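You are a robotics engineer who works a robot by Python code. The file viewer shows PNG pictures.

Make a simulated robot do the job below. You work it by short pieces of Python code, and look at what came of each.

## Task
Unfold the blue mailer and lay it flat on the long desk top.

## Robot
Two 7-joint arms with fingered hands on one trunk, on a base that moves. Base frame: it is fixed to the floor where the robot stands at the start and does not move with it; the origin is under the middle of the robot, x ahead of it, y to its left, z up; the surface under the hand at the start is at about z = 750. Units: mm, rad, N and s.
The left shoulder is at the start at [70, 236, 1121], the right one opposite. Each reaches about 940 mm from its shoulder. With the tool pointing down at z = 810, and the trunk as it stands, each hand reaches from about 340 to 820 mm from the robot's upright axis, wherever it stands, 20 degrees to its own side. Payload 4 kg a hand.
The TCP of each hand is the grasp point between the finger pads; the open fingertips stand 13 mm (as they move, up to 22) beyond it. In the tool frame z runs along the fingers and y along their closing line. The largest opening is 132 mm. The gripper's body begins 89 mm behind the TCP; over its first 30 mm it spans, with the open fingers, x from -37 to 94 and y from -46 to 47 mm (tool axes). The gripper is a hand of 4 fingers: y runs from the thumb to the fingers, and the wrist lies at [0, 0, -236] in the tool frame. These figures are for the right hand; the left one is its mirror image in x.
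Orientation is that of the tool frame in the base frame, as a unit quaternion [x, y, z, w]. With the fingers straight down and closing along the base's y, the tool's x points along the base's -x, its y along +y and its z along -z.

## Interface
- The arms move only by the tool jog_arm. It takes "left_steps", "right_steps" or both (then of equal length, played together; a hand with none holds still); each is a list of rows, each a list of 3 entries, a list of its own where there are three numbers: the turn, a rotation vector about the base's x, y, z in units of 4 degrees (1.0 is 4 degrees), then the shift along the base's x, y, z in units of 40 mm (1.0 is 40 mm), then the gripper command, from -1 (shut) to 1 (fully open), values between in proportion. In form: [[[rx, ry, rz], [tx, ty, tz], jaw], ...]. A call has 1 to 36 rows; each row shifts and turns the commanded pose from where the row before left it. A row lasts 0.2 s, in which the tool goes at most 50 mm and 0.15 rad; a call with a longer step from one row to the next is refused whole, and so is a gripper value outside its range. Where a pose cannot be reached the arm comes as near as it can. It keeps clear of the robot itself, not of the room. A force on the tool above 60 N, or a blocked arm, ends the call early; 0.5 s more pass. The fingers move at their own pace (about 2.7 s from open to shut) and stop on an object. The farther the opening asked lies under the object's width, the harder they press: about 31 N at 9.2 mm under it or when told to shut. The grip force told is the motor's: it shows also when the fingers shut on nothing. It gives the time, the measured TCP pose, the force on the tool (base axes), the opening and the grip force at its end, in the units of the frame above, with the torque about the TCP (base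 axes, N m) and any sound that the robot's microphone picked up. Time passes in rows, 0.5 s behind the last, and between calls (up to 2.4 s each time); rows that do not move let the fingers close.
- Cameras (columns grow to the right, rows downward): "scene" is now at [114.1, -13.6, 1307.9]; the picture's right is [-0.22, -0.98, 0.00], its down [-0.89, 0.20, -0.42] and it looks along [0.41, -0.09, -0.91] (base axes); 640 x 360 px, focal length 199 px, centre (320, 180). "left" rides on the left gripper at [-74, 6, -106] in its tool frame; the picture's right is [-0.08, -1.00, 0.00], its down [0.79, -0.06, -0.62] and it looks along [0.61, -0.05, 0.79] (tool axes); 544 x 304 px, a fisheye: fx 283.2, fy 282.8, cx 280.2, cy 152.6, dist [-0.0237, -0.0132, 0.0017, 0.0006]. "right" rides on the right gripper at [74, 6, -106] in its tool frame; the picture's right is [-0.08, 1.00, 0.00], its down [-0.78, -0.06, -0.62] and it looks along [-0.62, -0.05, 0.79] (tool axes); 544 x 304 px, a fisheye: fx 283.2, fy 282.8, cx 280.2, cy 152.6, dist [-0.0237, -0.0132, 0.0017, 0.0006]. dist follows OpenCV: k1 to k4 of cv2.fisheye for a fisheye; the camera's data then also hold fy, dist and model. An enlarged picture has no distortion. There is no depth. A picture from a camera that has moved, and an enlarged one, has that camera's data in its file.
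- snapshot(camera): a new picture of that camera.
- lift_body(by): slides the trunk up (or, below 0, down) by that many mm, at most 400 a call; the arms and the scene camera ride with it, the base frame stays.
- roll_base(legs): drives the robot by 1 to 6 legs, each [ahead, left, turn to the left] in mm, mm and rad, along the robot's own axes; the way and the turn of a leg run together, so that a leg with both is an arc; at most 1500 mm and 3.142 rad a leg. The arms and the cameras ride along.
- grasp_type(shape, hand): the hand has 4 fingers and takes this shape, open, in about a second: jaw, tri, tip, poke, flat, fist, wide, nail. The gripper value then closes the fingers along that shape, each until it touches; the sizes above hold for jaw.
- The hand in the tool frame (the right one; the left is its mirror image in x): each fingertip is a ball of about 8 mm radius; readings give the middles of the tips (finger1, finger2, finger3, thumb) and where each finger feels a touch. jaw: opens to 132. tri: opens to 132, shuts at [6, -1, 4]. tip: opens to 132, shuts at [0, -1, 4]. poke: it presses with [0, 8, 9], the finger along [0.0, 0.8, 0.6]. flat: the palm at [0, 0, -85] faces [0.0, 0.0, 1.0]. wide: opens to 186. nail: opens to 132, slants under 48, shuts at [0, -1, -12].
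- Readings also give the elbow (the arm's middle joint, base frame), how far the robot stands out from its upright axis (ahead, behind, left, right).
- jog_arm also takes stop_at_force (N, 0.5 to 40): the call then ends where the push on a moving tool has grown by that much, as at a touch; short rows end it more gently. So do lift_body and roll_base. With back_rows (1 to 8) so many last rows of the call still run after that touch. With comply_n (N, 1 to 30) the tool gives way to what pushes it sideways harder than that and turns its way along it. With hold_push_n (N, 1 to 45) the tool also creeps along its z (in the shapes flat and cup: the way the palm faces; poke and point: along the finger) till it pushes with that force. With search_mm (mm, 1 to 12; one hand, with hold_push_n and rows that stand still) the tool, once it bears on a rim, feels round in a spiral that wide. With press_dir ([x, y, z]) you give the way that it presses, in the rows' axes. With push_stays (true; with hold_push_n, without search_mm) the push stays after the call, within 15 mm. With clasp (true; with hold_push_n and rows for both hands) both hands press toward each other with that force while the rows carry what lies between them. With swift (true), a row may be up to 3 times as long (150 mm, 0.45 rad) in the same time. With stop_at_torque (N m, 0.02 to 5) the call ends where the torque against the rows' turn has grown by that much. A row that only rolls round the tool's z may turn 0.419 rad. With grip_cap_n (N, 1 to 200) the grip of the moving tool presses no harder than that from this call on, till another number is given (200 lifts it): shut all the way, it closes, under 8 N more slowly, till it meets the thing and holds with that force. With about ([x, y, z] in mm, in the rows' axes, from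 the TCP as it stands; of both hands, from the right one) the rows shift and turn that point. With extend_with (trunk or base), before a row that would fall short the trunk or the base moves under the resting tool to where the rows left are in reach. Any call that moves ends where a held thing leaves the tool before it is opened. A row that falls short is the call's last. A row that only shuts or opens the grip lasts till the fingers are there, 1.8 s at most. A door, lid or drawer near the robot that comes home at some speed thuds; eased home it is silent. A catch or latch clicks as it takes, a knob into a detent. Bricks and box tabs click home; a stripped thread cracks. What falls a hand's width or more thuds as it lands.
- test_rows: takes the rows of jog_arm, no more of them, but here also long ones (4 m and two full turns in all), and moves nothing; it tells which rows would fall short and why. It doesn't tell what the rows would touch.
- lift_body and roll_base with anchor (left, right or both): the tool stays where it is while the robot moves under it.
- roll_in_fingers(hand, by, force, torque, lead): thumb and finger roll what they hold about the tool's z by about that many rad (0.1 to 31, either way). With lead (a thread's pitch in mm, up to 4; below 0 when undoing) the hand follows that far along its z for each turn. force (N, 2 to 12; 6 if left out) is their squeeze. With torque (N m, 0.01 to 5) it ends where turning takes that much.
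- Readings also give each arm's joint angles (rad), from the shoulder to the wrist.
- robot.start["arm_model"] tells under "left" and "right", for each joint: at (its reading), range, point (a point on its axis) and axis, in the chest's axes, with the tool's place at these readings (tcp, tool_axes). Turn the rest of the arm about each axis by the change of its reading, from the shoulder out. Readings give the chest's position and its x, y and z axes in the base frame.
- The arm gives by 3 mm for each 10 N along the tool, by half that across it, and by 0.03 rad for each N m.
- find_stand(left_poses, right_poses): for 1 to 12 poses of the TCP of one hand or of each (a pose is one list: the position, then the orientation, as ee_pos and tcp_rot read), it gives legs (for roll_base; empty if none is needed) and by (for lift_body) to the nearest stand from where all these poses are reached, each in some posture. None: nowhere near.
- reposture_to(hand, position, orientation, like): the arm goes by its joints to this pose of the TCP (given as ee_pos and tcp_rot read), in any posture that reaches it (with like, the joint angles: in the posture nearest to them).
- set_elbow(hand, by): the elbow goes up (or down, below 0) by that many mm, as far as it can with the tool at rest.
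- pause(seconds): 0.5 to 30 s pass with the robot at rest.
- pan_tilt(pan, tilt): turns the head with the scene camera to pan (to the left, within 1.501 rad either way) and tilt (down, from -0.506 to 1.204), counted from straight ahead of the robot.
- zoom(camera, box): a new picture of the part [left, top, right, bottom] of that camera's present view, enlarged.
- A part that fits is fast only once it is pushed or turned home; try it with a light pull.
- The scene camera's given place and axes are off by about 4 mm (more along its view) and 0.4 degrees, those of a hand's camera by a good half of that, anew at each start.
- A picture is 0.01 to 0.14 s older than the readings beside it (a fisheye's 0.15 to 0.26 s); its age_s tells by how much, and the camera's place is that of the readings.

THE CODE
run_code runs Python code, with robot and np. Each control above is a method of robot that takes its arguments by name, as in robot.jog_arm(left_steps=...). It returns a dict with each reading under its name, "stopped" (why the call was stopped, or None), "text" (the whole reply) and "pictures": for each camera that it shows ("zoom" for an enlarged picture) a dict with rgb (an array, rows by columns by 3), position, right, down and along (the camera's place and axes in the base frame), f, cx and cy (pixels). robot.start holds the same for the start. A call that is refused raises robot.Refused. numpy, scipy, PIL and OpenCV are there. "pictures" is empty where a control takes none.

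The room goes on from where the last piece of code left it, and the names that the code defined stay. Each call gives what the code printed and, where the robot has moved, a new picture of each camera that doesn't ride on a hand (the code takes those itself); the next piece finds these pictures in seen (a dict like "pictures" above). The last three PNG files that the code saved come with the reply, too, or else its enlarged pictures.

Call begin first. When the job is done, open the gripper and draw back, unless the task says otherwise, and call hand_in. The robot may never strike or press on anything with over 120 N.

Request:
begin()

```text
The code runs in /workdir/runs/start0.
clock: 0.0
left_ee_pos: [520.8, 204.4, 990.1]
left_tcp_rot: [0.0, 1.0, 0.0, -0.001]
left_contact_force: [-0.8, 0.4, 0.1]
left_moment: [-0.02, 0.04, 0.0]
left_gripper_width: 131.6
left_gripper_force: 0.0
left_shape: jaw
left_fingertips: [[-23.4, 73.7, 4.7], [-0.1, 74.0, 4.9], [23.2, 74.5, 4.7], [0.5, -76.8, 3.6]]
left_joint angles: [2.271, 0.606, -2.002, 1.77, -1.461, 0.546, -2.072]
left_elbow: [310.6, 409.5, 1303.0]
right_ee_pos: [437.5, -206.3, 991.7]
right_tcp_rot: [0.0, 1.0, 0.0, -0.001]
right_contact_force: [-0.3, -0.1, 1.1]
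right_moment: [0.01, -0.04, 0.0]
right_gripper_width: 131.8
right_gripper_force: 0.0
right_shape: jaw
right_fingertips: [[23.4, 74.1, 5.0], [0.4, 74.5, 4.3], [-22.6, 74.2, 4.9], [-0.8, -74.8, 3.8]]
right_joint angles: [2.342, 0.745, -1.925, 2.101, -1.461, 0.569, 1.286]
right_elbow: [276.2, -450.5, 1304.5]
trunk travel left (down, up): [-600.0, 340.0]
robot x, y, heading: [-0.4, 0.9, -0.002]
stands out: [621.0, 288.0, 489.0, 525.0]
chest position: [3.0, -0.0, 1121.1]
chest axes: [[1.0, 0.0, -0.0034], [0.0, 1.0, 0.0001], [0.0034, -0.0001, 1.0]]
head pan, tilt: [-0.222, 1.134]
at 0 s; pictures: scene
```

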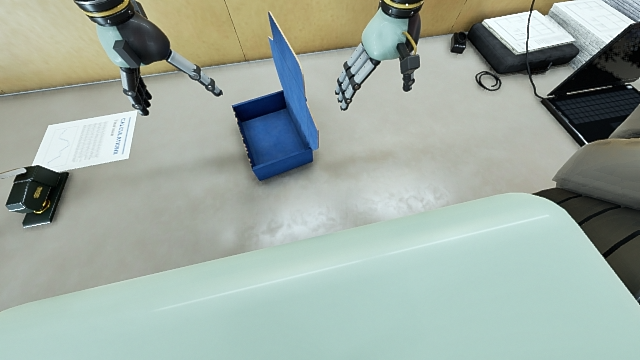

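```python
import numpy as np
from PIL import Image
print(robot.start.keys())
print(robot.start['arm_model'])
z=robot.zoom(camera='scene',box=[200,0,360,200])
print(z.keys())
print({k:v for k,v in z['pictures']['zoom'].items() if k!='rgb'}, z['pictures']['zoom']['rgb'].shape)
Image.fromarray(z['pictures']['zoom']['rgb']).save('z.png')
for c in ['left','right']:
    s=robot.snapshot(camera=c)
    p=s['pictures'][c]
    print({k:v for k,v in p.items() if k!='rgb'})
    Image.fromarray(p['rgb']).save(c+'.png')
```

```text
dict_keys(['stopped', 'text', 'clock', 'left_ee_pos', 'left_tcp_rot', 'left_contact_force', 'left_moment', 'left_gripper_width', 'left_gripper_force', 'left_shape', 'left_fingertips', 'left_joint angles', 'left_elbow', 'right_ee_pos', 'right_tcp_rot', 'right_contact_force', 'right_moment', 'right_gripper_width', 'right_gripper_force', 'right_shape', 'right_fingertips', 'right_joint angles', 'right_elbow', 'trunk travel left (down, up)', 'robot x, y, heading', 'stands out', 'chest position', 'chest axes', 'head pan, tilt', 'pictures', 'arm_model'])
{'left': {'at': [2.26998, 0.60511, -2.00277, 1.76924, -1.46119, 0.54629, -2.07153], 'range': [[-1.15192, 2.96706], [-0.40143, 2.56563], [-2.56563, 2.56563], [0.03491, 2.51327], [-1.46608, 1.46608], [-2.00713, 2.00713], [-3.00197, 3.00197]], 'point': [[66.2, 162.4, 0.5], [66.2, 235.6, 0.5], [131.6, 294.9, 55.9], [305.1, 409.8, 185.5], [476.5, 186.1, 176.6], [512.6, 205.7, 109.7], [512.9, 205.7, 54.7]], 'axis': [[0.0, -1.0, 0.0001], [-0.6461, 0.0001, 0.7632], [-0.6277, -0.5689, -0.5313], [0.4051, 0.3442, -0.847], [-0.7464, -0.4106, -0.5238], [-0.4805, 0.877, -0.0026], [-0.0056, -0.0001, 1.0]], 'slides': [False, False, False, False, False, False, False], 'tcp': [513.9, 205.7, -126.6], 'tool_axes': [[-1.0, -0.0005, -0.0056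], [-0.0005, 1.0, 0.0001], [0.0056, 0.0001, -1.0]]}, 'right': {'at': [2.34258, 0.74508, -1.9258, 2.10155, -1.46084, 0.56863, 1.28718], 'range': [[-1.15192, 2.96706], [-0.40143, 2.56563], [-2.56563, 2.56563], [0.03491, 2.51327], [-1.46608, 1.46608], [-2.00713, 2.00713], [-3.00197, 3.00197]], 'point': [[66.2, -162.2, 0.5], [66.2, -235.4, 0.5], [120.9, -306.1, 54.1], [270.5, -449.3, 185.4], [389.8, -194.0, 177.0], [430.8, -205.9, 111.1], [431.1, -205.9, 56.1]], 'axis': [[0.0, -1.0, 0.0001], [0.6999, -0.0001, -0.7143], [0.525, -0.678, 0.5145], [-0.4879, 0.2556, 0.8347], [0.8058, -0.2359, 0.5432], [0.2802, 0.96, 0.0013], [0.0057, -0.0003, -1.0]], 'slides': [False, False, False, False, False, False, False], 'tcp': [432.1, -205.9, -125.2], 'tool_axes': [[-1.0, 0.0003, -0.0057], [0.0003, 1.0, -0.0003], [0.0057, -0.0003, -1.0]]}}
dict_keys(['stopped', 'text', '1.80 times; it has an f, cx and cy of its own', 'pictures'])
{'position': array([ 114.1,  -13.6, 1307.9]), 'right': array([-2.193e-01, -9.757e-01,  6.000e-04]), 'down': array([-0.8858,  0.1988, -0.4194]), 'along': array([ 0.4091, -0.0925, -0.9078]), 'f': 358.4, 'cx': 392.0, 'cy': 324.0, 'age_s': 0.118} (360, 640, 3)
{'position': array([ 594.2,  212.5, 1095.4]), 'right': array([ 7.880e-02, -9.969e-01,  2.000e-04]), 'down': array([-0.7843, -0.0619,  0.6173]), 'along': array([-0.6153, -0.0489, -0.7868]), 'f': 283.2, 'cx': 280.2, 'cy': 152.6, 'fy': 282.8, 'dist': array([-0.0237, -0.0132,  0.0017,  0.0006]), 'model': 'fisheye', 'age_s': 0.237}
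{'position': array([ 364.9, -199.6, 1099.3]), 'right': array([7.670e-02, 9.971e-01, 6.000e-04]), 'down': array([ 0.786 , -0.0608,  0.6153]), 'along': array([ 0.6135, -0.0467, -0.7884]), 'f': 283.2, 'cx': 280.2, 'cy': 152.6, 'fy': 282.8, 'dist': array([-0.0237, -0.0132,  0.0017,  0.0006]), 'model': 'fisheye', 'age_s': 0.173}
at 0 s; pictures: z.png, left.png, right.png
```

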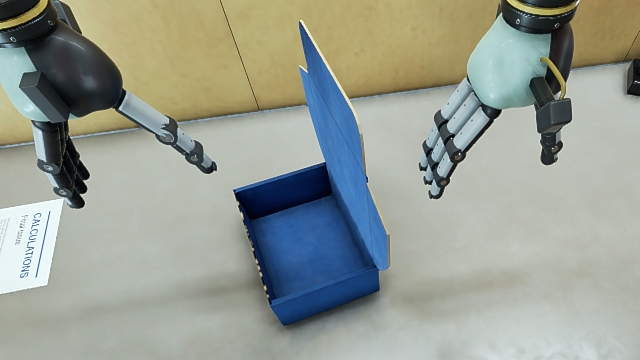

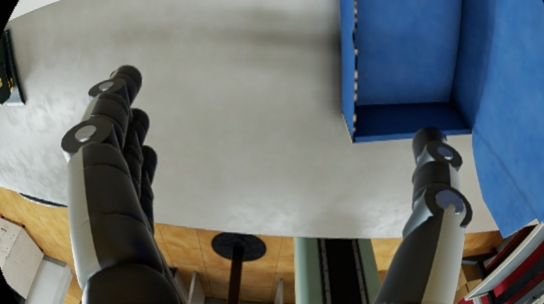

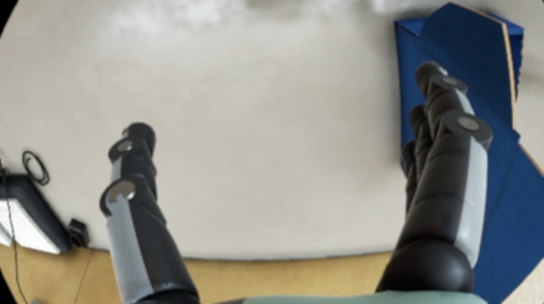

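```python
def save(p,name,scale=1):
    im=Image.fromarray(p['rgb'])
    if scale!=1: im=im.resize((int(im.width*scale),int(im.height*scale)),Image.LANCZOS)
    im.save(name)
def zoom(cam,box,name,scale=1):
    z=robot.zoom(camera=cam,box=box); p=z['pictures']['zoom']; save(p,name,scale); return p
z1=zoom('scene',[220,85,340,185],'z1.png',1.6)
z2=zoom('scene',[220,5,350,110],'z2.png',1.6)
z3=zoom('left',[320,0,544,180],'z3.png',1.6)
print(z3['rgb'].shape)
```

```text
(544, 544, 3)
at 0 s; pictures: z1.png, z2.png, z3.png
```

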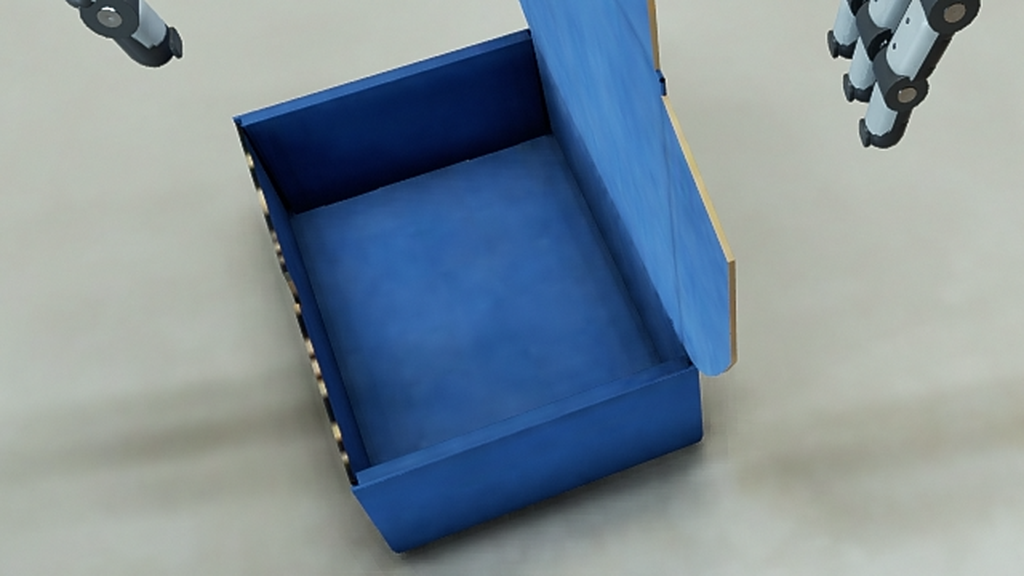

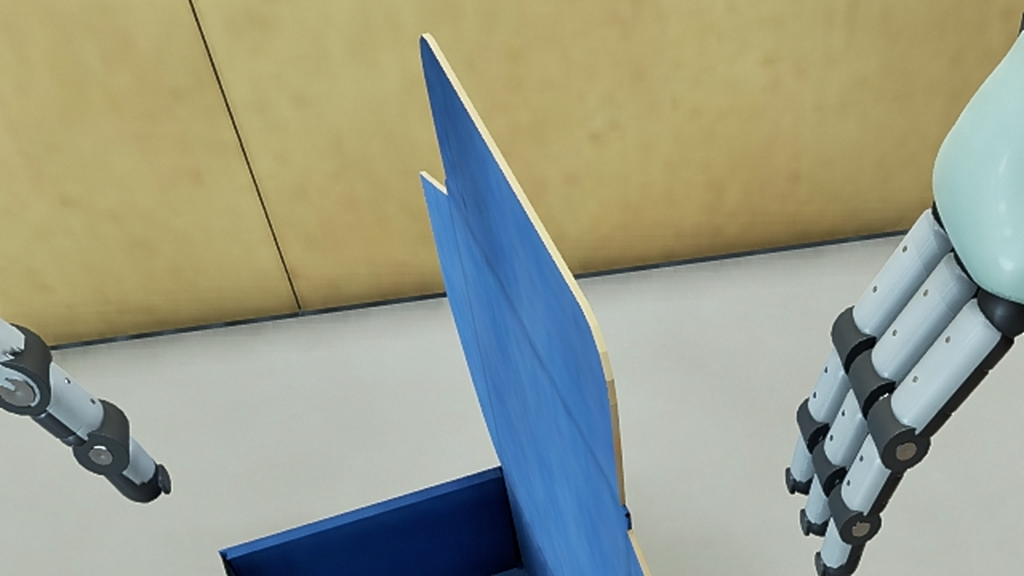

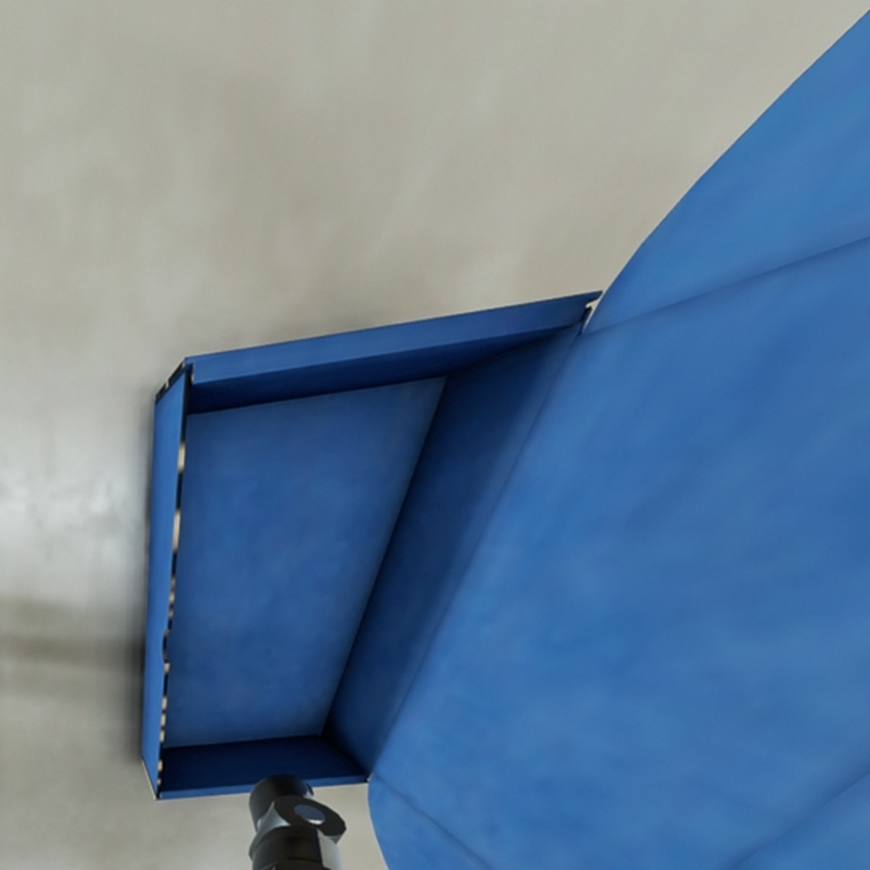

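```python
import cv2
def ray(p,u,v,scale=1):
    u=u/scale; v=v/scale
    if p.get('model')=='fisheye':
        K=np.array([[p['f'],0,p['cx']],[0,p['fy'],p['cy']],[0,0,1]])
        xy=cv2.fisheye.undistortPoints(np.array([[[u,v]]],float),K,np.array(p['dist']))[0,0]
    else: xy=np.array([(u-p['cx'])/p['f'],(v-p['cy'])/p['f']])
    d=xy[0]*np.array(p['right'])+xy[1]*np.array(p['down'])+np.array(p['along'])
    return np.array(p['position']),d/np.linalg.norm(d)
def onz(p,u,v,z,scale=1):
    o,d=ray(p,u,v,scale); return o+d*(z-o[2])/d[2]
def tri(*rays):
    A=np.zeros((3,3));b=np.zeros(3)
    for o,d in rays:
        M=np.eye(3)-np.outer(d,d);A+=M;b+=M@o
    x=np.linalg.solve(A,b)
    return x,[round(float(np.linalg.norm((np.eye(3)-np.outer(d,d))@(x-o))),1) for o,d in rays]
def proj(p,X,scale=1):
    d=np.array(X,float)-p['position']
    c=np.array([d@p['right'],d@p['down'],d@p['along']])
    if p.get('model')=='fisheye':
        r=np.hypot(c[0],c[1]);th=np.arctan2(r,c[2]);k=p['dist']
        td=th*(1+k[0]*th**2+k[1]*th**4+k[2]*th**6+k[3]*th**8)
        return np.array([p['cx']+p['f']*td*c[0]/r,p['cy']+p['fy']*td*c[1]/r])*scale
    return np.array([p['cx']+p['f']*c[0]/c[2],p['cy']+p['f']*c[1]/c[2]])*scale
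np.set_printoptions(precision=1,suppress=True)
print({k:v for k,v in z3.items() if k!='rgb'})
for n,a,b in [('far-left top',(235,118),(186,359)),('far-right top',(529,30),(600,293)),('near-left top',(353,487),(158,798)),('near-right top',(698,370),(369,782)),('far right floor',(552,135),(445,377))]:
    print(n,tri(ray(z1,*a,1.6),ray(z3,*b,1.6)))
for n,a in [('nl',(397,553)),('nr',(702,441)),('fl in',(291,214)),('fr in',(552,135))]:
    print(n,onz(z1,*a,750,1.6))
```

```text
{'position': array([ 594.2,  212.5, 1095.4]), 'right': array([ 0.1, -1. ,  0. ]), 'down': array([-0.8, -0.1,  0.6]), 'along': array([-0.6, -0. , -0.8]), 'f': 237.1, 'cx': 35.4, 'cy': 508.2, 'age_s': 0.237}
far-left top (array([656.4, 156.9, 822.2]), [0.9, 0.9])
far-right top (array([687.2, -15.2, 825.4]), [2.3, 2.3])
near-left top (array([404.8, 109.5, 823.6]), [2.0, 2.0])
near-right top (array([435.3, -65. , 823.3]), [3.0, 3.0])
far right floor (array([677.7, -16. , 750.8]), [1.5, 1.5])
nl [402.6 110.4 750. ]
nr [434.4 -62.7 750. ]
fl in [648.2 152.3 750. ]
fr in [676.9 -15.1 750. ]
at 0 s; pictures: none, as the robot has not moved
```

```python
S0=robot.start['pictures']['scene']; L0=robot.start['pictures'].get('left')
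for n,a in [('wall',(0,95)),('wall',(245,62)),('wall',(450,34)),('paper',(137,111)),('paper',(129,158)),('paper',(48,126)),('cord',(476,82)),('laptop',(541,101)),('laptop',(581,146)),('charger',(451,52)),('punch',(68,173))]:
    print(n,onz(S0,*a,750))
s=robot.snapshot(camera='left');pl=s['pictures']['left']
for a in [(160,227),(300,237),(400,238),(490,232)]: print(onz(pl,*a,750))
s=robot.snapshot(camera='right');pr=s['pictures']['right']
for a in [(100,250),(200,259),(300,259),(390,253)]: print(onz(pr,*a,750))
save(pl,'left.png',2);save(pr,'right.png',2)
zs=zoom('scene',[0,0,640,360],'z.png',2)
```

```text
wall [ 985.5 1049.7  750. ]
wall [974.2 119.4 750. ]
wall [ 965.5 -827.7  750. ]
paper [785.1 524.1 750. ]
paper [578.4 518.1 750. ]
paper [780.1 819.2 750. ]
cord [ 650.  -773.6  750. ]
laptop [ 503.6 -958.4  750. ]
laptop [ 296.3 -952.2  750. ]
charger [ 843.9 -767.9  750. ]
punch [562.1 695.1 750. ]
[ 94.7 439.2 750. ]
[100.6 131.3 750. ]
[  92.8 -108.2  750. ]
[  80.2 -437.6  750. ]
[ 959.1 -777.4  750. ]
[ 958.5 -446.3  750. ]
[ 963.2 -197.8  750. ]
[978.8  31.1 750. ]
at 0 s; pictures: left.png, right.png, z.png
```

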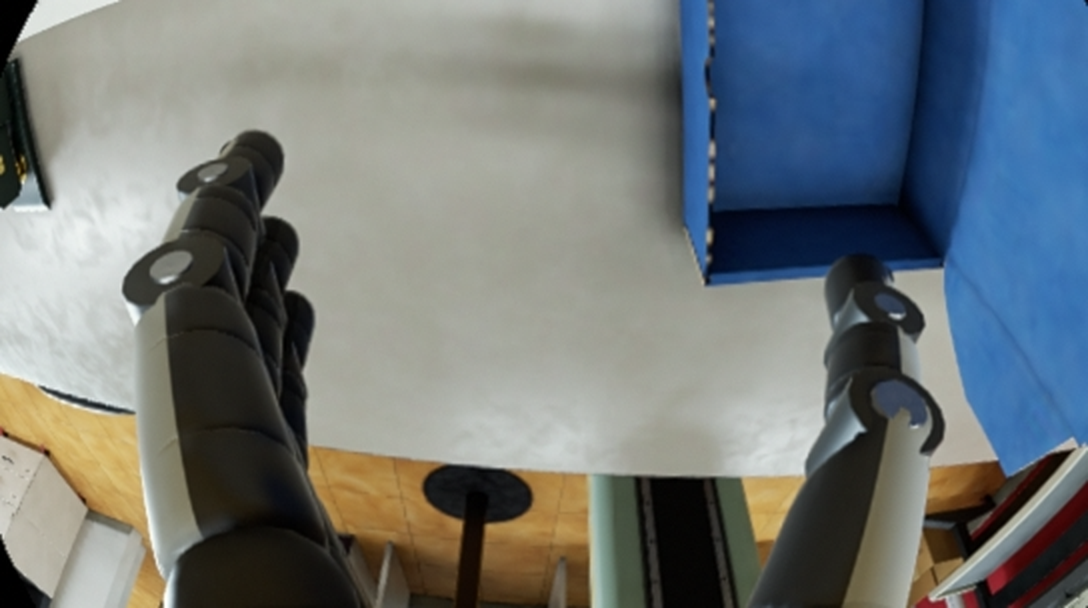

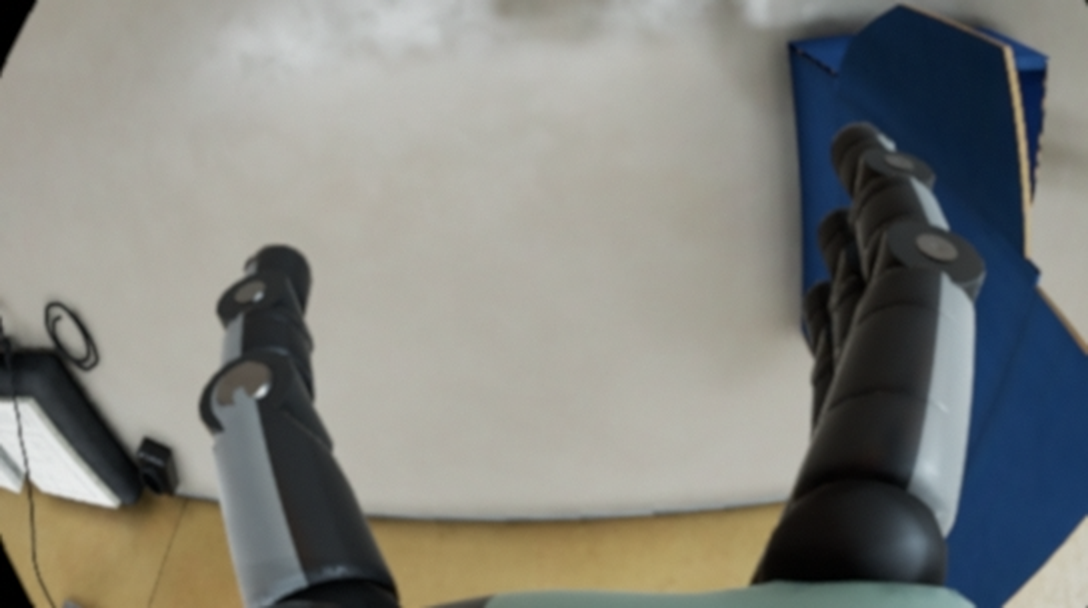

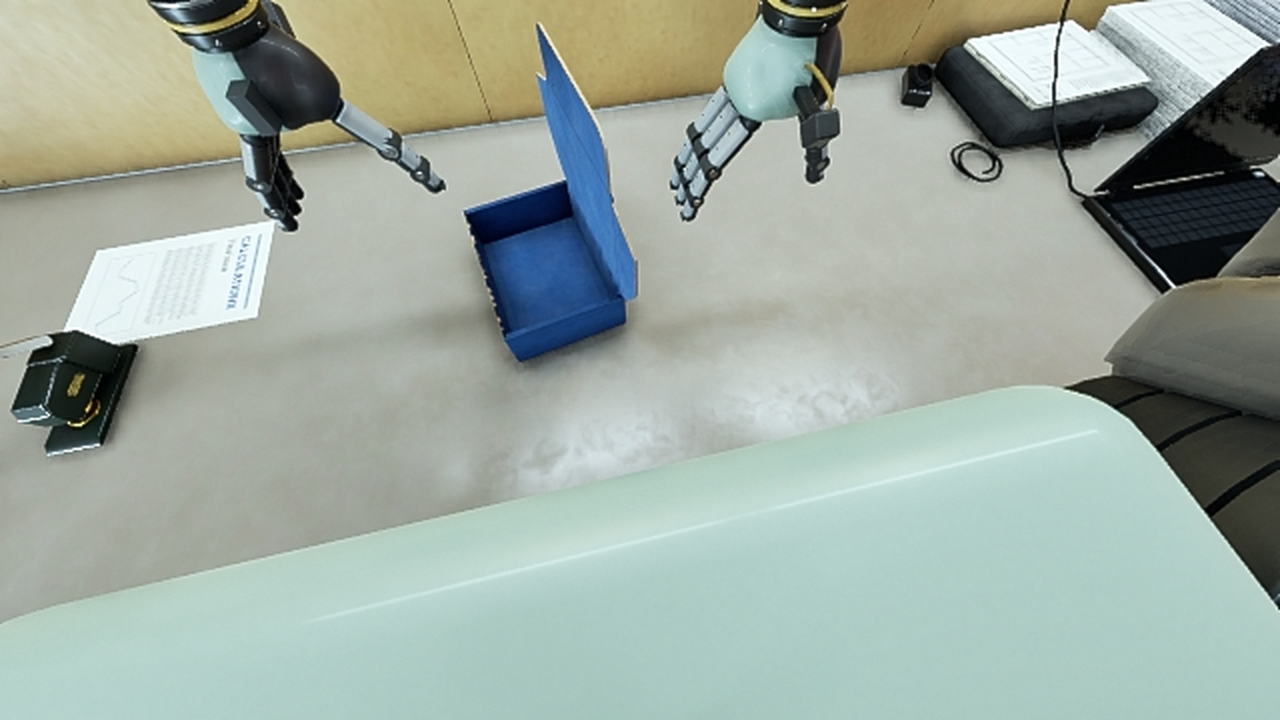

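```python
a=zoom('scene',[228,85,298,130],'z1.png',2)
b=zoom('left',[335,80,485,155],'z2.png',2)
c=zoom('scene',[250,135,320,185],'z3.png',2)
print(a['rgb'].shape,b['rgb'].shape)
def bright(name,g=0.55):
    im=np.array(Image.open(name)).astype(float)/255
    Image.fromarray((255*im**g).astype(np.uint8)).save(name)
for n in ['z1.png','z2.png','z3.png']: bright(n)
```

```text
(360, 640, 3) (544, 544, 3)
at 0 s; pictures: z1.png, z2.png, z3.png
```

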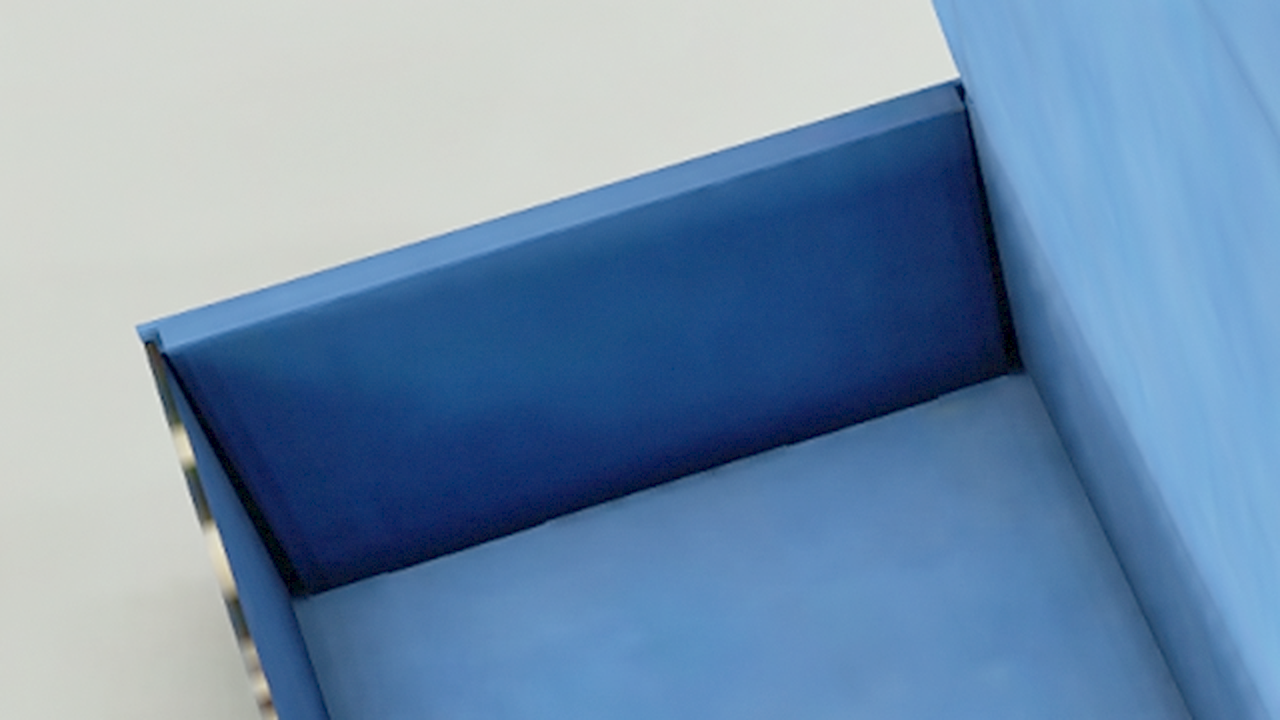

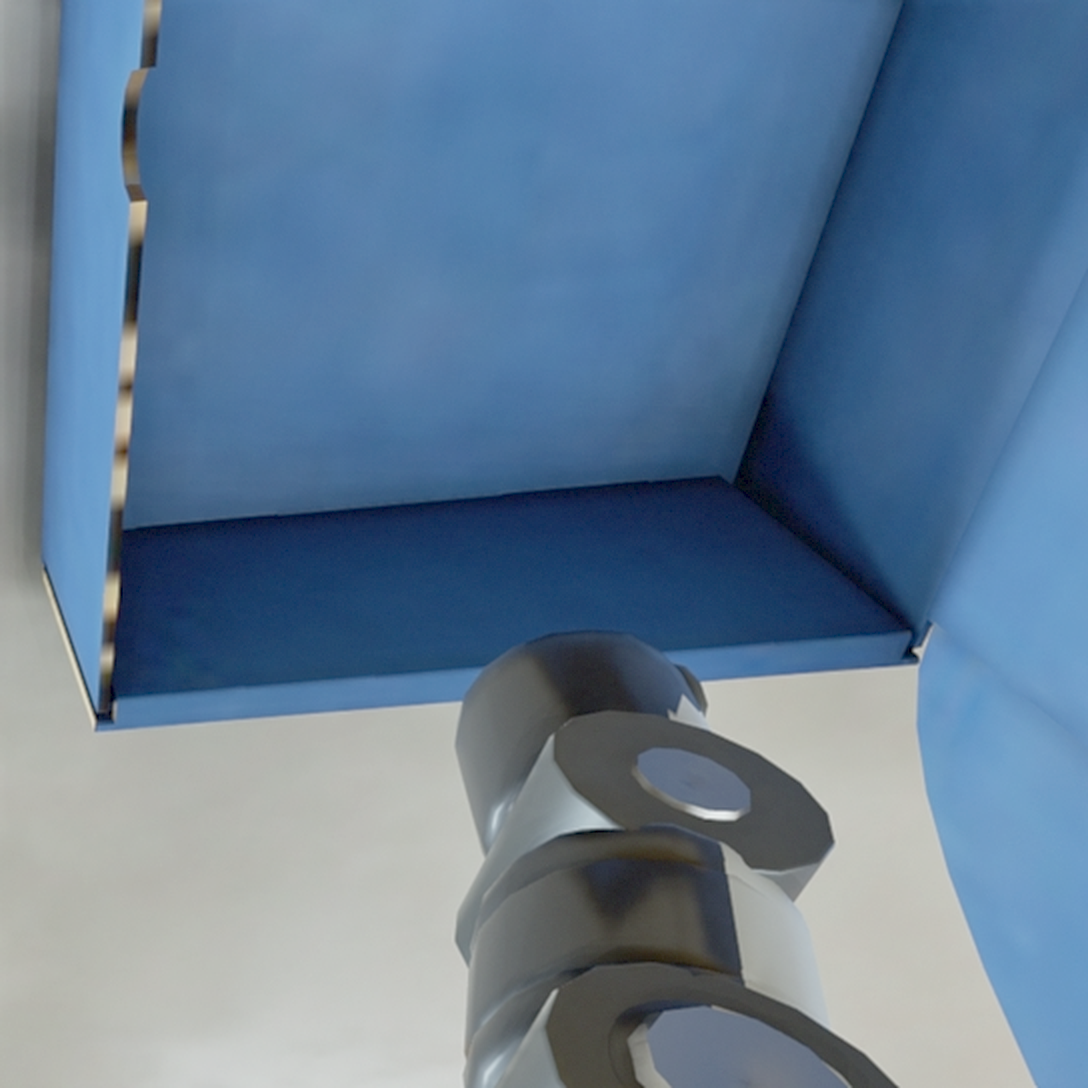

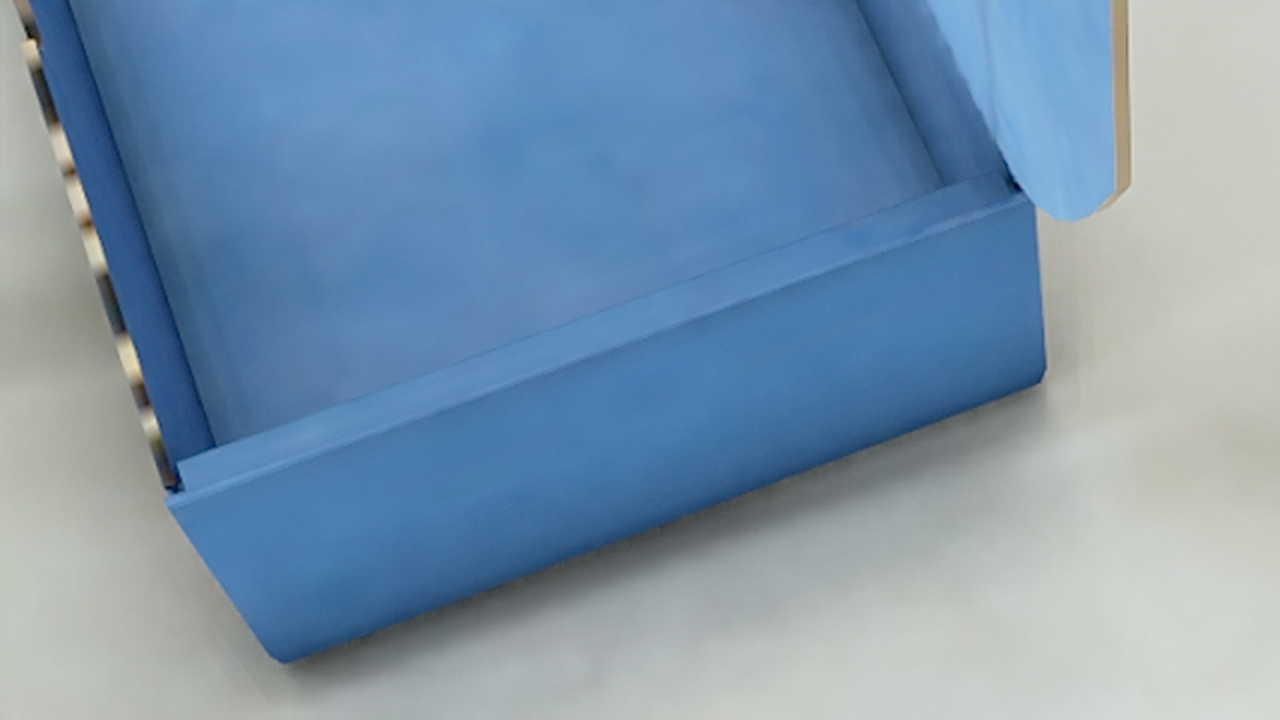

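```python
print(proj(pl,[405,110,823]),proj(pl,[435,-64,823]),proj(pl,[445,-55,753]))
a=zoom('left',[425,85,485,145],'z1.png',2)
b=zoom('left',[330,95,390,155],'z2.png',2)
c=zoom('right',[385,5,455,75],'z3.png',2)
for n in ['z1.png','z2.png','z3.png']: bright(n)
```

```text
[352.  141.6] [469.7 133.8] [445.9 102.1]
at 0 s; pictures: z1.png, z2.png, z3.png
```

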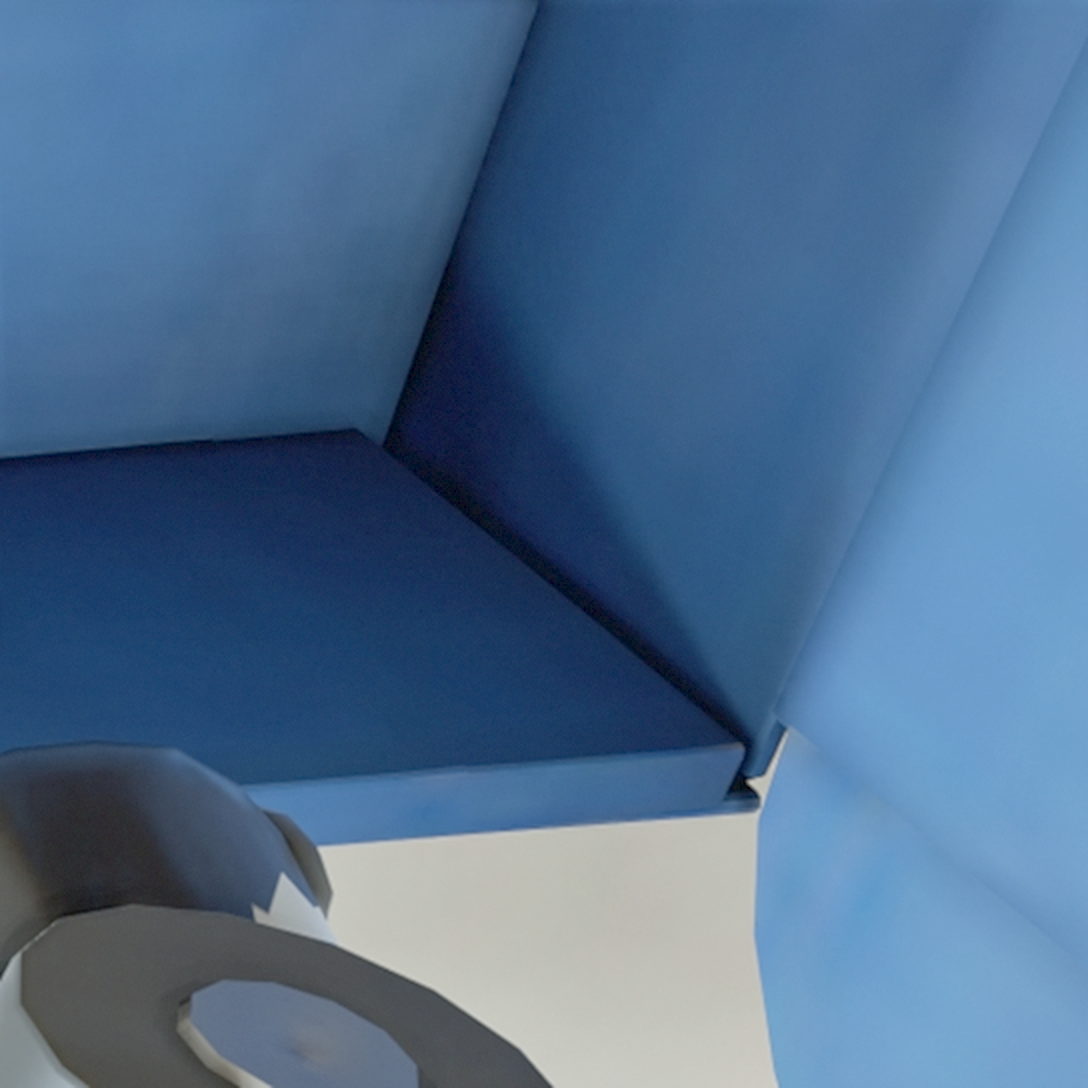

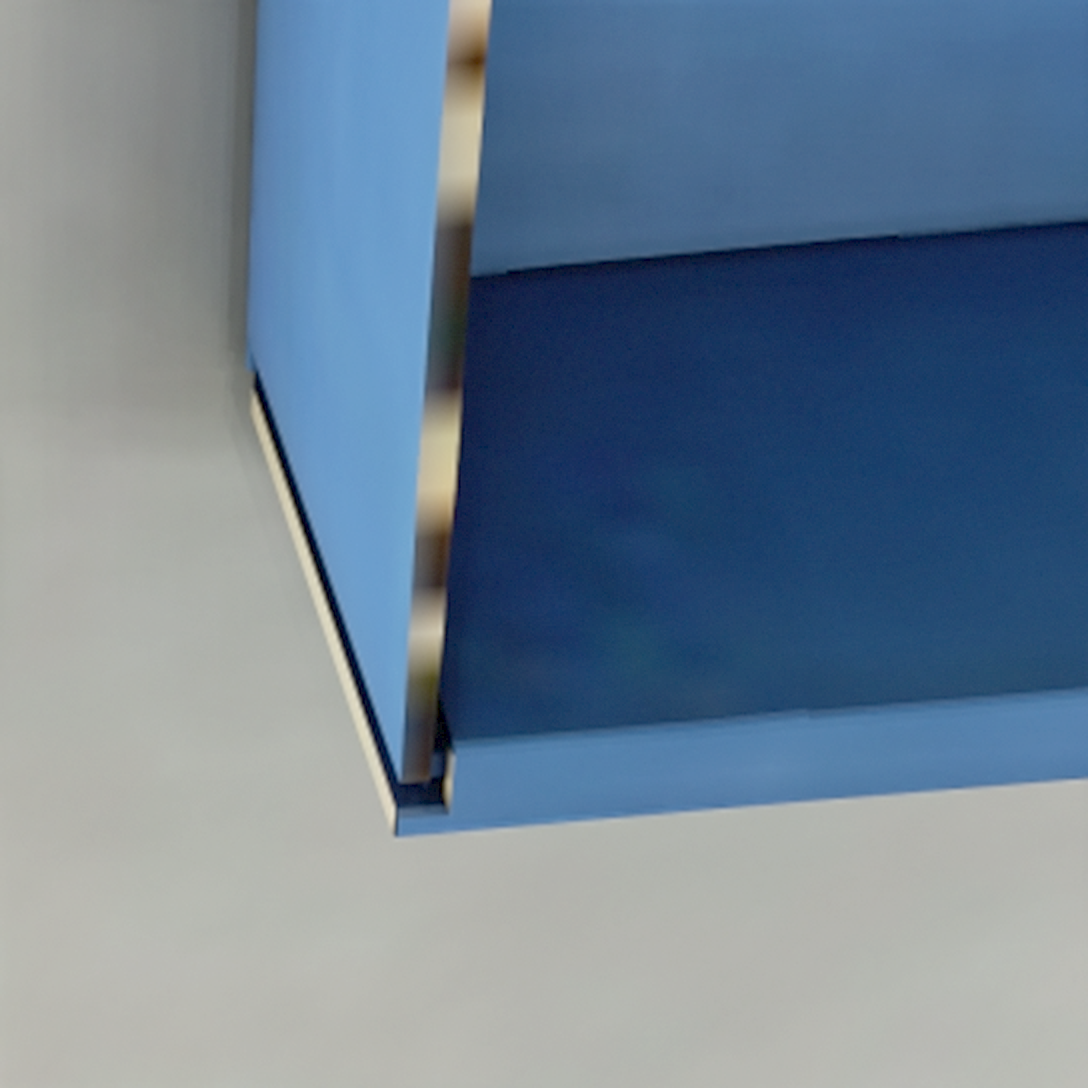

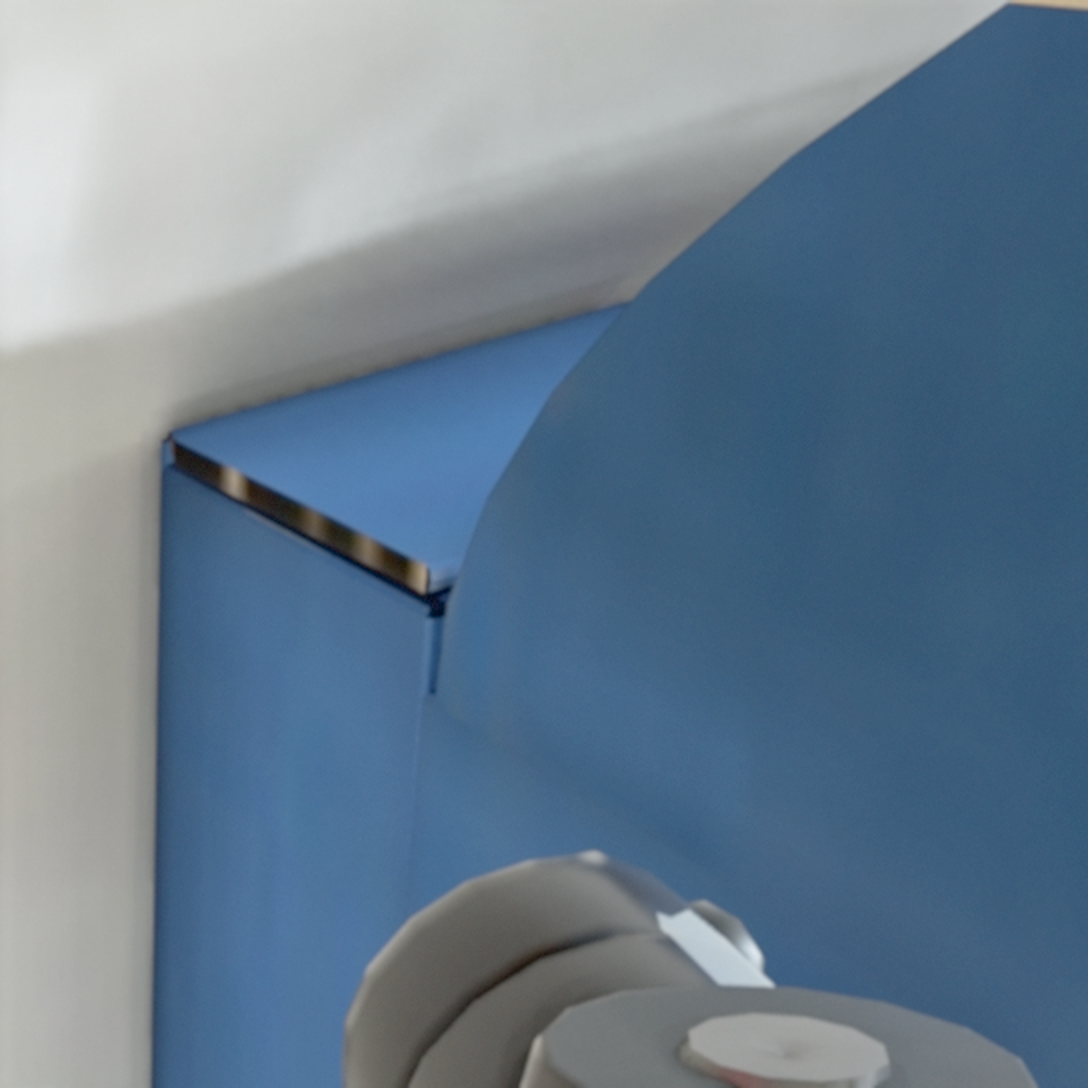

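```python
from scipy.spatial.transform import Rotation as Rot
ST=dict(robot.start)
JAW={'left':1.0,'right':1.0}
def upd(r):
    for k,v in r.items():
        if k not in('pictures',): ST[k]=v
    return r
def pos(h): return np.array(ST[h+'_ee_pos'],float)
def rot(h): return Rot.from_quat(ST[h+'_tcp_rot'])
Rdown=Rot.from_quat([0,1,0,0])
def Rz(d): return Rot.from_euler('z',d,degrees=True)
def Rx(d): return Rot.from_euler('x',d,degrees=True)
def Ry(d): return Rot.from_euler('y',d,degrees=True)
def jw(mm): return float(np.clip(mm/66-1,-1,1))
def rep(r,hands=('left','right')):
    if r.get('stopped'): print('STOPPED:',r['stopped'])
    for h in hands:
        R=rot(h).as_matrix()
        print(h,'p',pos(h),'F',np.array(ST[h+'_contact_force']),'M',ST[h+'_moment'],'w',ST[h+'_gripper_width'],'g',ST[h+'_gripper_force'],'y',np.round(R[:,1],2).tolist(),'z',np.round(R[:,2],2).tolist())
    for k in r:
        if any(s in k for s in('sound','touch','heard','short')): print(' ',k,r[k])
def plan(h,p=None,R=None,v=30,w=0.12):
    dp=np.zeros(3) if p is None else np.array(p,float)-pos(h)
    dr=np.zeros(3) if R is None else (R*rot(h).inv()).as_rotvec()
    n=max(1,int(np.ceil(np.linalg.norm(dp)/v)),int(np.ceil(np.linalg.norm(dr)/w)))
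    return dp,dr,n
def row(dr,dp,j): return [(np.degrees(np.array(dr,float))/4).tolist(),(np.array(dp,float)/40).tolist(),float(j)]
def go(left=None,right=None,v=30,w=0.12,hold=0,quiet=False,**kw):
    T={h:t for h,t in(('left',left),('right',right)) if t is not None}
    P={h:plan(h,t.get('p',(pos(h)+np.array(t['d'])) if 'd' in t else None),t.get('R'),v,w) for h,t in T.items()}
    n=max(p[2] for p in P.values())
    assert n+hold<=36,n
    a={}
    for h,t in T.items():
        if 'j' in t: JAW[h]=t['j']
        dp,dr,_=P[h]
        a[h+'_steps']=[row(dr/n,dp/n,JAW[h])]*n+[row([0,0,0],[0,0,0],JAW[h])]*hold
    r=upd(robot.jog_arm(**a,**kw))
    if not quiet: rep(r,T.keys())
    return r
def snap(c,name=None,scale=2):
    p=robot.snapshot(camera=c)['pictures'][c]
    if name: save(p,name,scale)
    return p
ang=10.5
U=np.array([np.cos(np.radians(ang)),np.sin(np.radians(ang)),0]);V=np.array([-U[1],U[0],0])
fm=np.array([530,132,0.])
r=go(left=dict(p=fm+[0,0,880],R=Rz(ang)*Rdown,j=jw(60)),right=dict(p=[430,-340,990]))
print(r['text'])
pl=snap('left','left.png')
```

```text
left p [528.3 131.8 882.3] F [0.2 0.4 0. ] M [0.0, 0.02, 0.0] w 53.8 g 0.2 y [-0.19, 0.98, 0.0] z [-0.0, 0.0, -1.0]
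right p [ 431.6 -337.5  990.4] F [-1.   0.1  0.2] M [0.0, 0.01, 0.07] w 131.8 g 0.0 y [0.0, 1.0, 0.0] z [-0.0, 0.0, -1.0]
clock: 2.2
left_ee_pos: [528.3, 131.8, 882.3]
left_tcp_rot: [-0.093, 0.996, 0.002, 0.0]
left_contact_force: [0.2, 0.4, 0.0]
left_moment: [0.0, 0.02, 0.0]
left_gripper_width: 53.8
left_gripper_force: 0.2
left_shape: jaw
left_fingertips: [[-23.7, 35.1, 5.2], [0.6, 34.7, 5.9], [23.5, 34.9, 4.8], [-0.7, -36.5, 2.7]]
left_joint angles: [2.096, 0.436, -2.075, 1.785, -1.211, 0.401, -1.655]
left_elbow: [357.4, 355.4, 1269.6]
right_ee_pos: [431.6, -337.5, 990.4]
right_tcp_rot: [0.0, 1.0, 0.0, -0.001]
right_contact_force: [-1.0, 0.1, 0.2]
right_moment: [0.0, 0.01, 0.07]
right_gripper_width: 131.8
right_gripper_force: 0.0
right_shape: jaw
right_fingertips: [[23.4, 74.1, 5.0], [0.4, 74.5, 4.3], [-22.6, 74.2, 4.9], [-0.8, -74.8, 3.8]]
right_joint angles: [2.672, 0.942, -2.382, 2.079, -1.442, 0.571, 0.92]
right_elbow: [189.5, -506.0, 1312.0]
left joints allow a turn about the tool's z of: [1.571, -4.712]
right joints allow a turn about the tool's z of: [2.094, -3.84]
trunk travel left (down, up): [-600.0, 340.0]
robot x, y, heading: [-0.4, 0.9, -0.002]
stands out: [627.0, 288.0, 433.0, 588.0]
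chest position: [4.1, -0.5, 1120.0]
chest axes: [[1.0, -0.0001, -0.0032], [0.0001, 1.0, 0.0007], [0.0032, -0.0007, 1.0]]
head pan, tilt: [-0.222, 1.134]
at 2 s; pictures: scene, left.png
```

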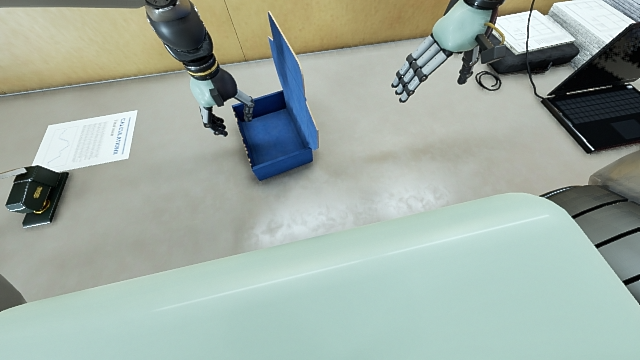

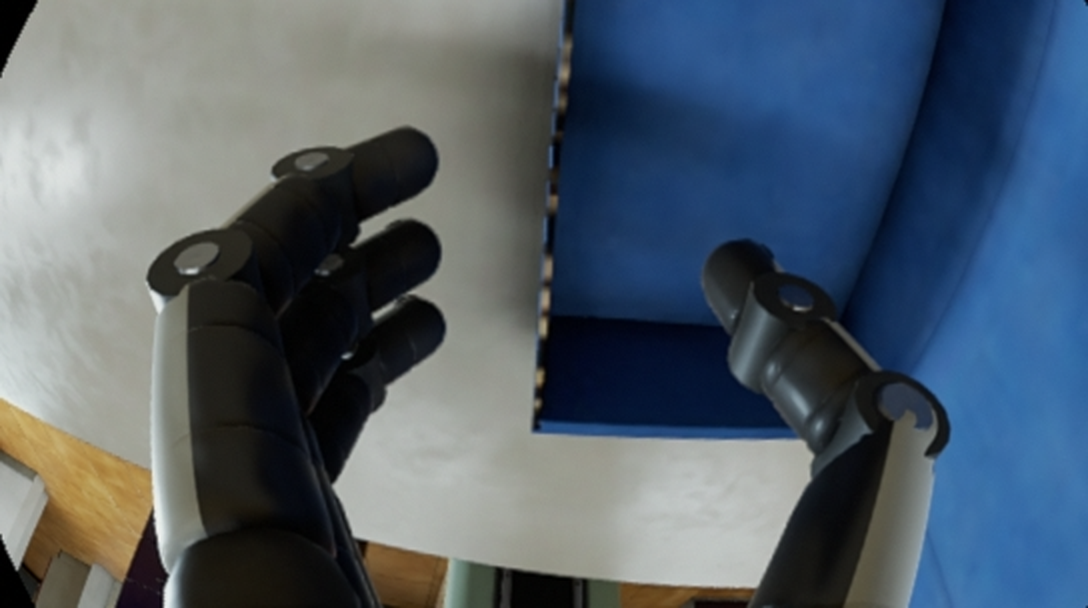

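```python
print(onz(pl,566,30,823,2),onz(pl,538,425,823,2))
r=go(left=dict(d=[0,0,-88]),v=15,stop_at_force=4)
r=go(left=dict(j=-1),hold=2,grip_cap_n=10)
print(r['text'])
pl=snap('left','left.png')
```

```text
[571.5 140.6 823. ] [404.6 107.8 823. ]
left p [529.6 134.5 792.1] F [-0.4  0.1 -0.1] M [-0.02, 0.02, 0.01] w 59.9 g 0.1 y [-0.19, 0.98, 0.01] z [-0.0, 0.01, -1.0]
left p [529.7 134.5 792. ] F [-0.2  0.5  1.6] M [0.03, -0.01, 0.01] w 0.0 g 9.6 y [-0.19, 0.98, 0.0] z [-0.0, 0.0, -1.0]
  left_touch [[-23.2, 2.3, 5.4], [0.2, 1.9, 5.1], [22.9, 1.9, 4.5], [0.3, -0.7, 2.9]]
clock: 9.1
left_ee_pos: [529.7, 134.5, 792.0]
left_tcp_rot: [-0.093, 0.996, 0.002, 0.0]
left_contact_force: [-0.2, 0.5, 1.6]
left_mean force: [-0.2, 0.02, 0.07]
left_moment: [0.03, -0.01, 0.01]
left_gripper_width: 0.0
left_gripper_force: 9.6
left_shape: jaw
left_fingertips: [[-22.7, 8.7, 5.4], [0.1, 8.0, 5.1], [23.0, 7.9, 5.1], [0.0, -8.3, 3.8]]
left_touch: [[-23.2, 2.3, 5.4], [0.2, 1.9, 5.1], [22.9, 1.9, 4.5], [0.3, -0.7, 2.9]]
left_joint angles: [1.941, 0.422, -2.147, 1.766, -1.101, 0.248, -1.651]
left_elbow: [381.7, 355.1, 1222.3]
right_ee_pos: [431.9, -337.7, 990.1]
right_tcp_rot: [0.0, 1.0, 0.0, -0.001]
right_contact_force: [0.1, 0.2, 0.3]
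right_mean force: [-0.03, 0.08, -0.03]
right_moment: [-0.01, -0.01, -0.01]
right_gripper_width: 131.8
right_gripper_force: 0.1
right_shape: jaw
right_fingertips: [[23.4, 74.1, 5.0], [0.4, 74.5, 4.3], [-22.6, 74.2, 4.9], [-0.8, -74.8, 3.8]]
right_joint angles: [2.672, 0.942, -2.382, 2.079, -1.442, 0.569, 0.92]
right_elbow: [189.5, -504.2, 1309.9]
left joints allow a turn about the tool's z of: [1.396, -4.712]
trunk travel left (down, up): [-600.0, 340.0]
robot x, y, heading: [-0.4, 0.9, -0.002]
stands out: [628.0, 288.0, 431.0, 588.0]
chest position: [4.3, -0.8, 1120.3]
chest axes: [[1.0, 0.0, -0.0034], [0.0, 1.0, 0.0009], [0.0034, -0.0009, 1.0]]
head pan, tilt: [-0.222, 1.134]
at 9 s; pictures: scene, left.png
```

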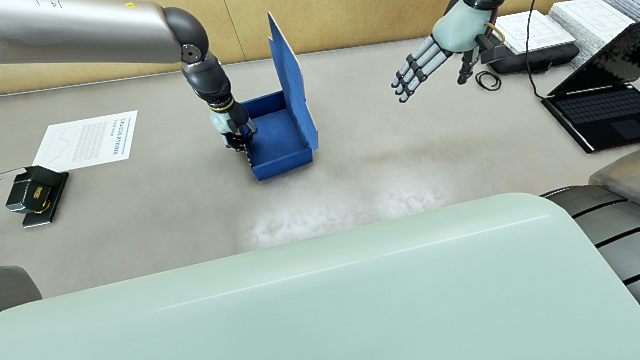

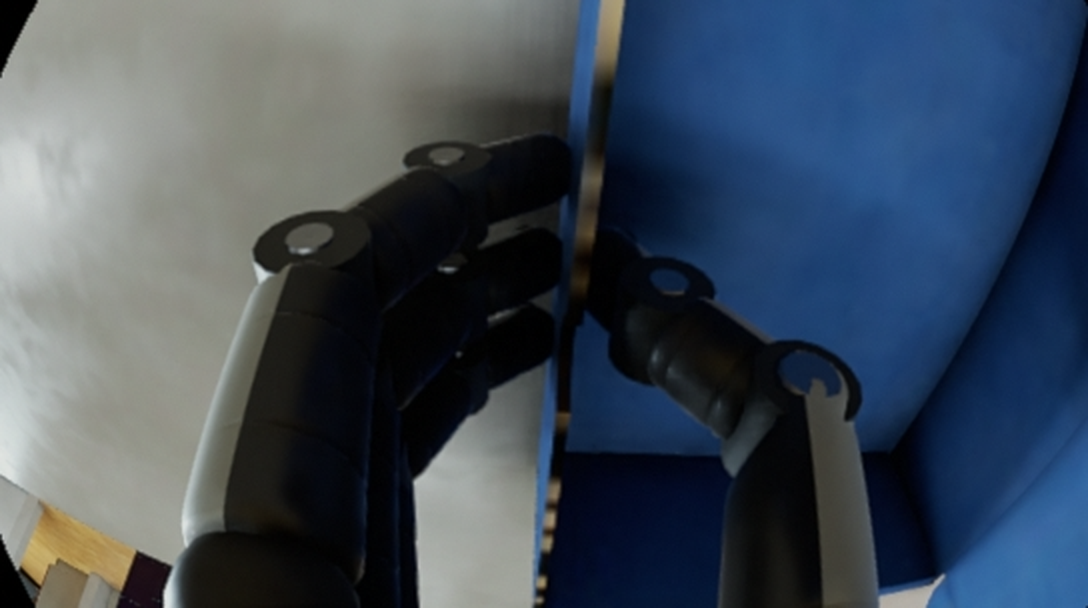

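```python
r=go(left=dict(p=[420,0,793.5],R=Rz(90)*Rdown),v=8,w=0.05,hold=2)
r=upd(robot.pan_tilt(pan=0,tilt=1.1))
pl=snap('left','left.png')
```

```text
left p [419.4  -1.6 796.9] F [-0.4  0.6  1. ] M [-0.05, 0.03, -0.04] w 0.0 g 10.2 y [-1.0, 0.01, -0.01] z [0.01, 0.0, -1.0]
  left_touch [[-23.7, 0.9, 5.4], [0.0, 1.3, 5.2], [23.2, 2.2, 5.0], [0.1, -2.2, 2.5]]
at 16 s; pictures: scene, left.png
```

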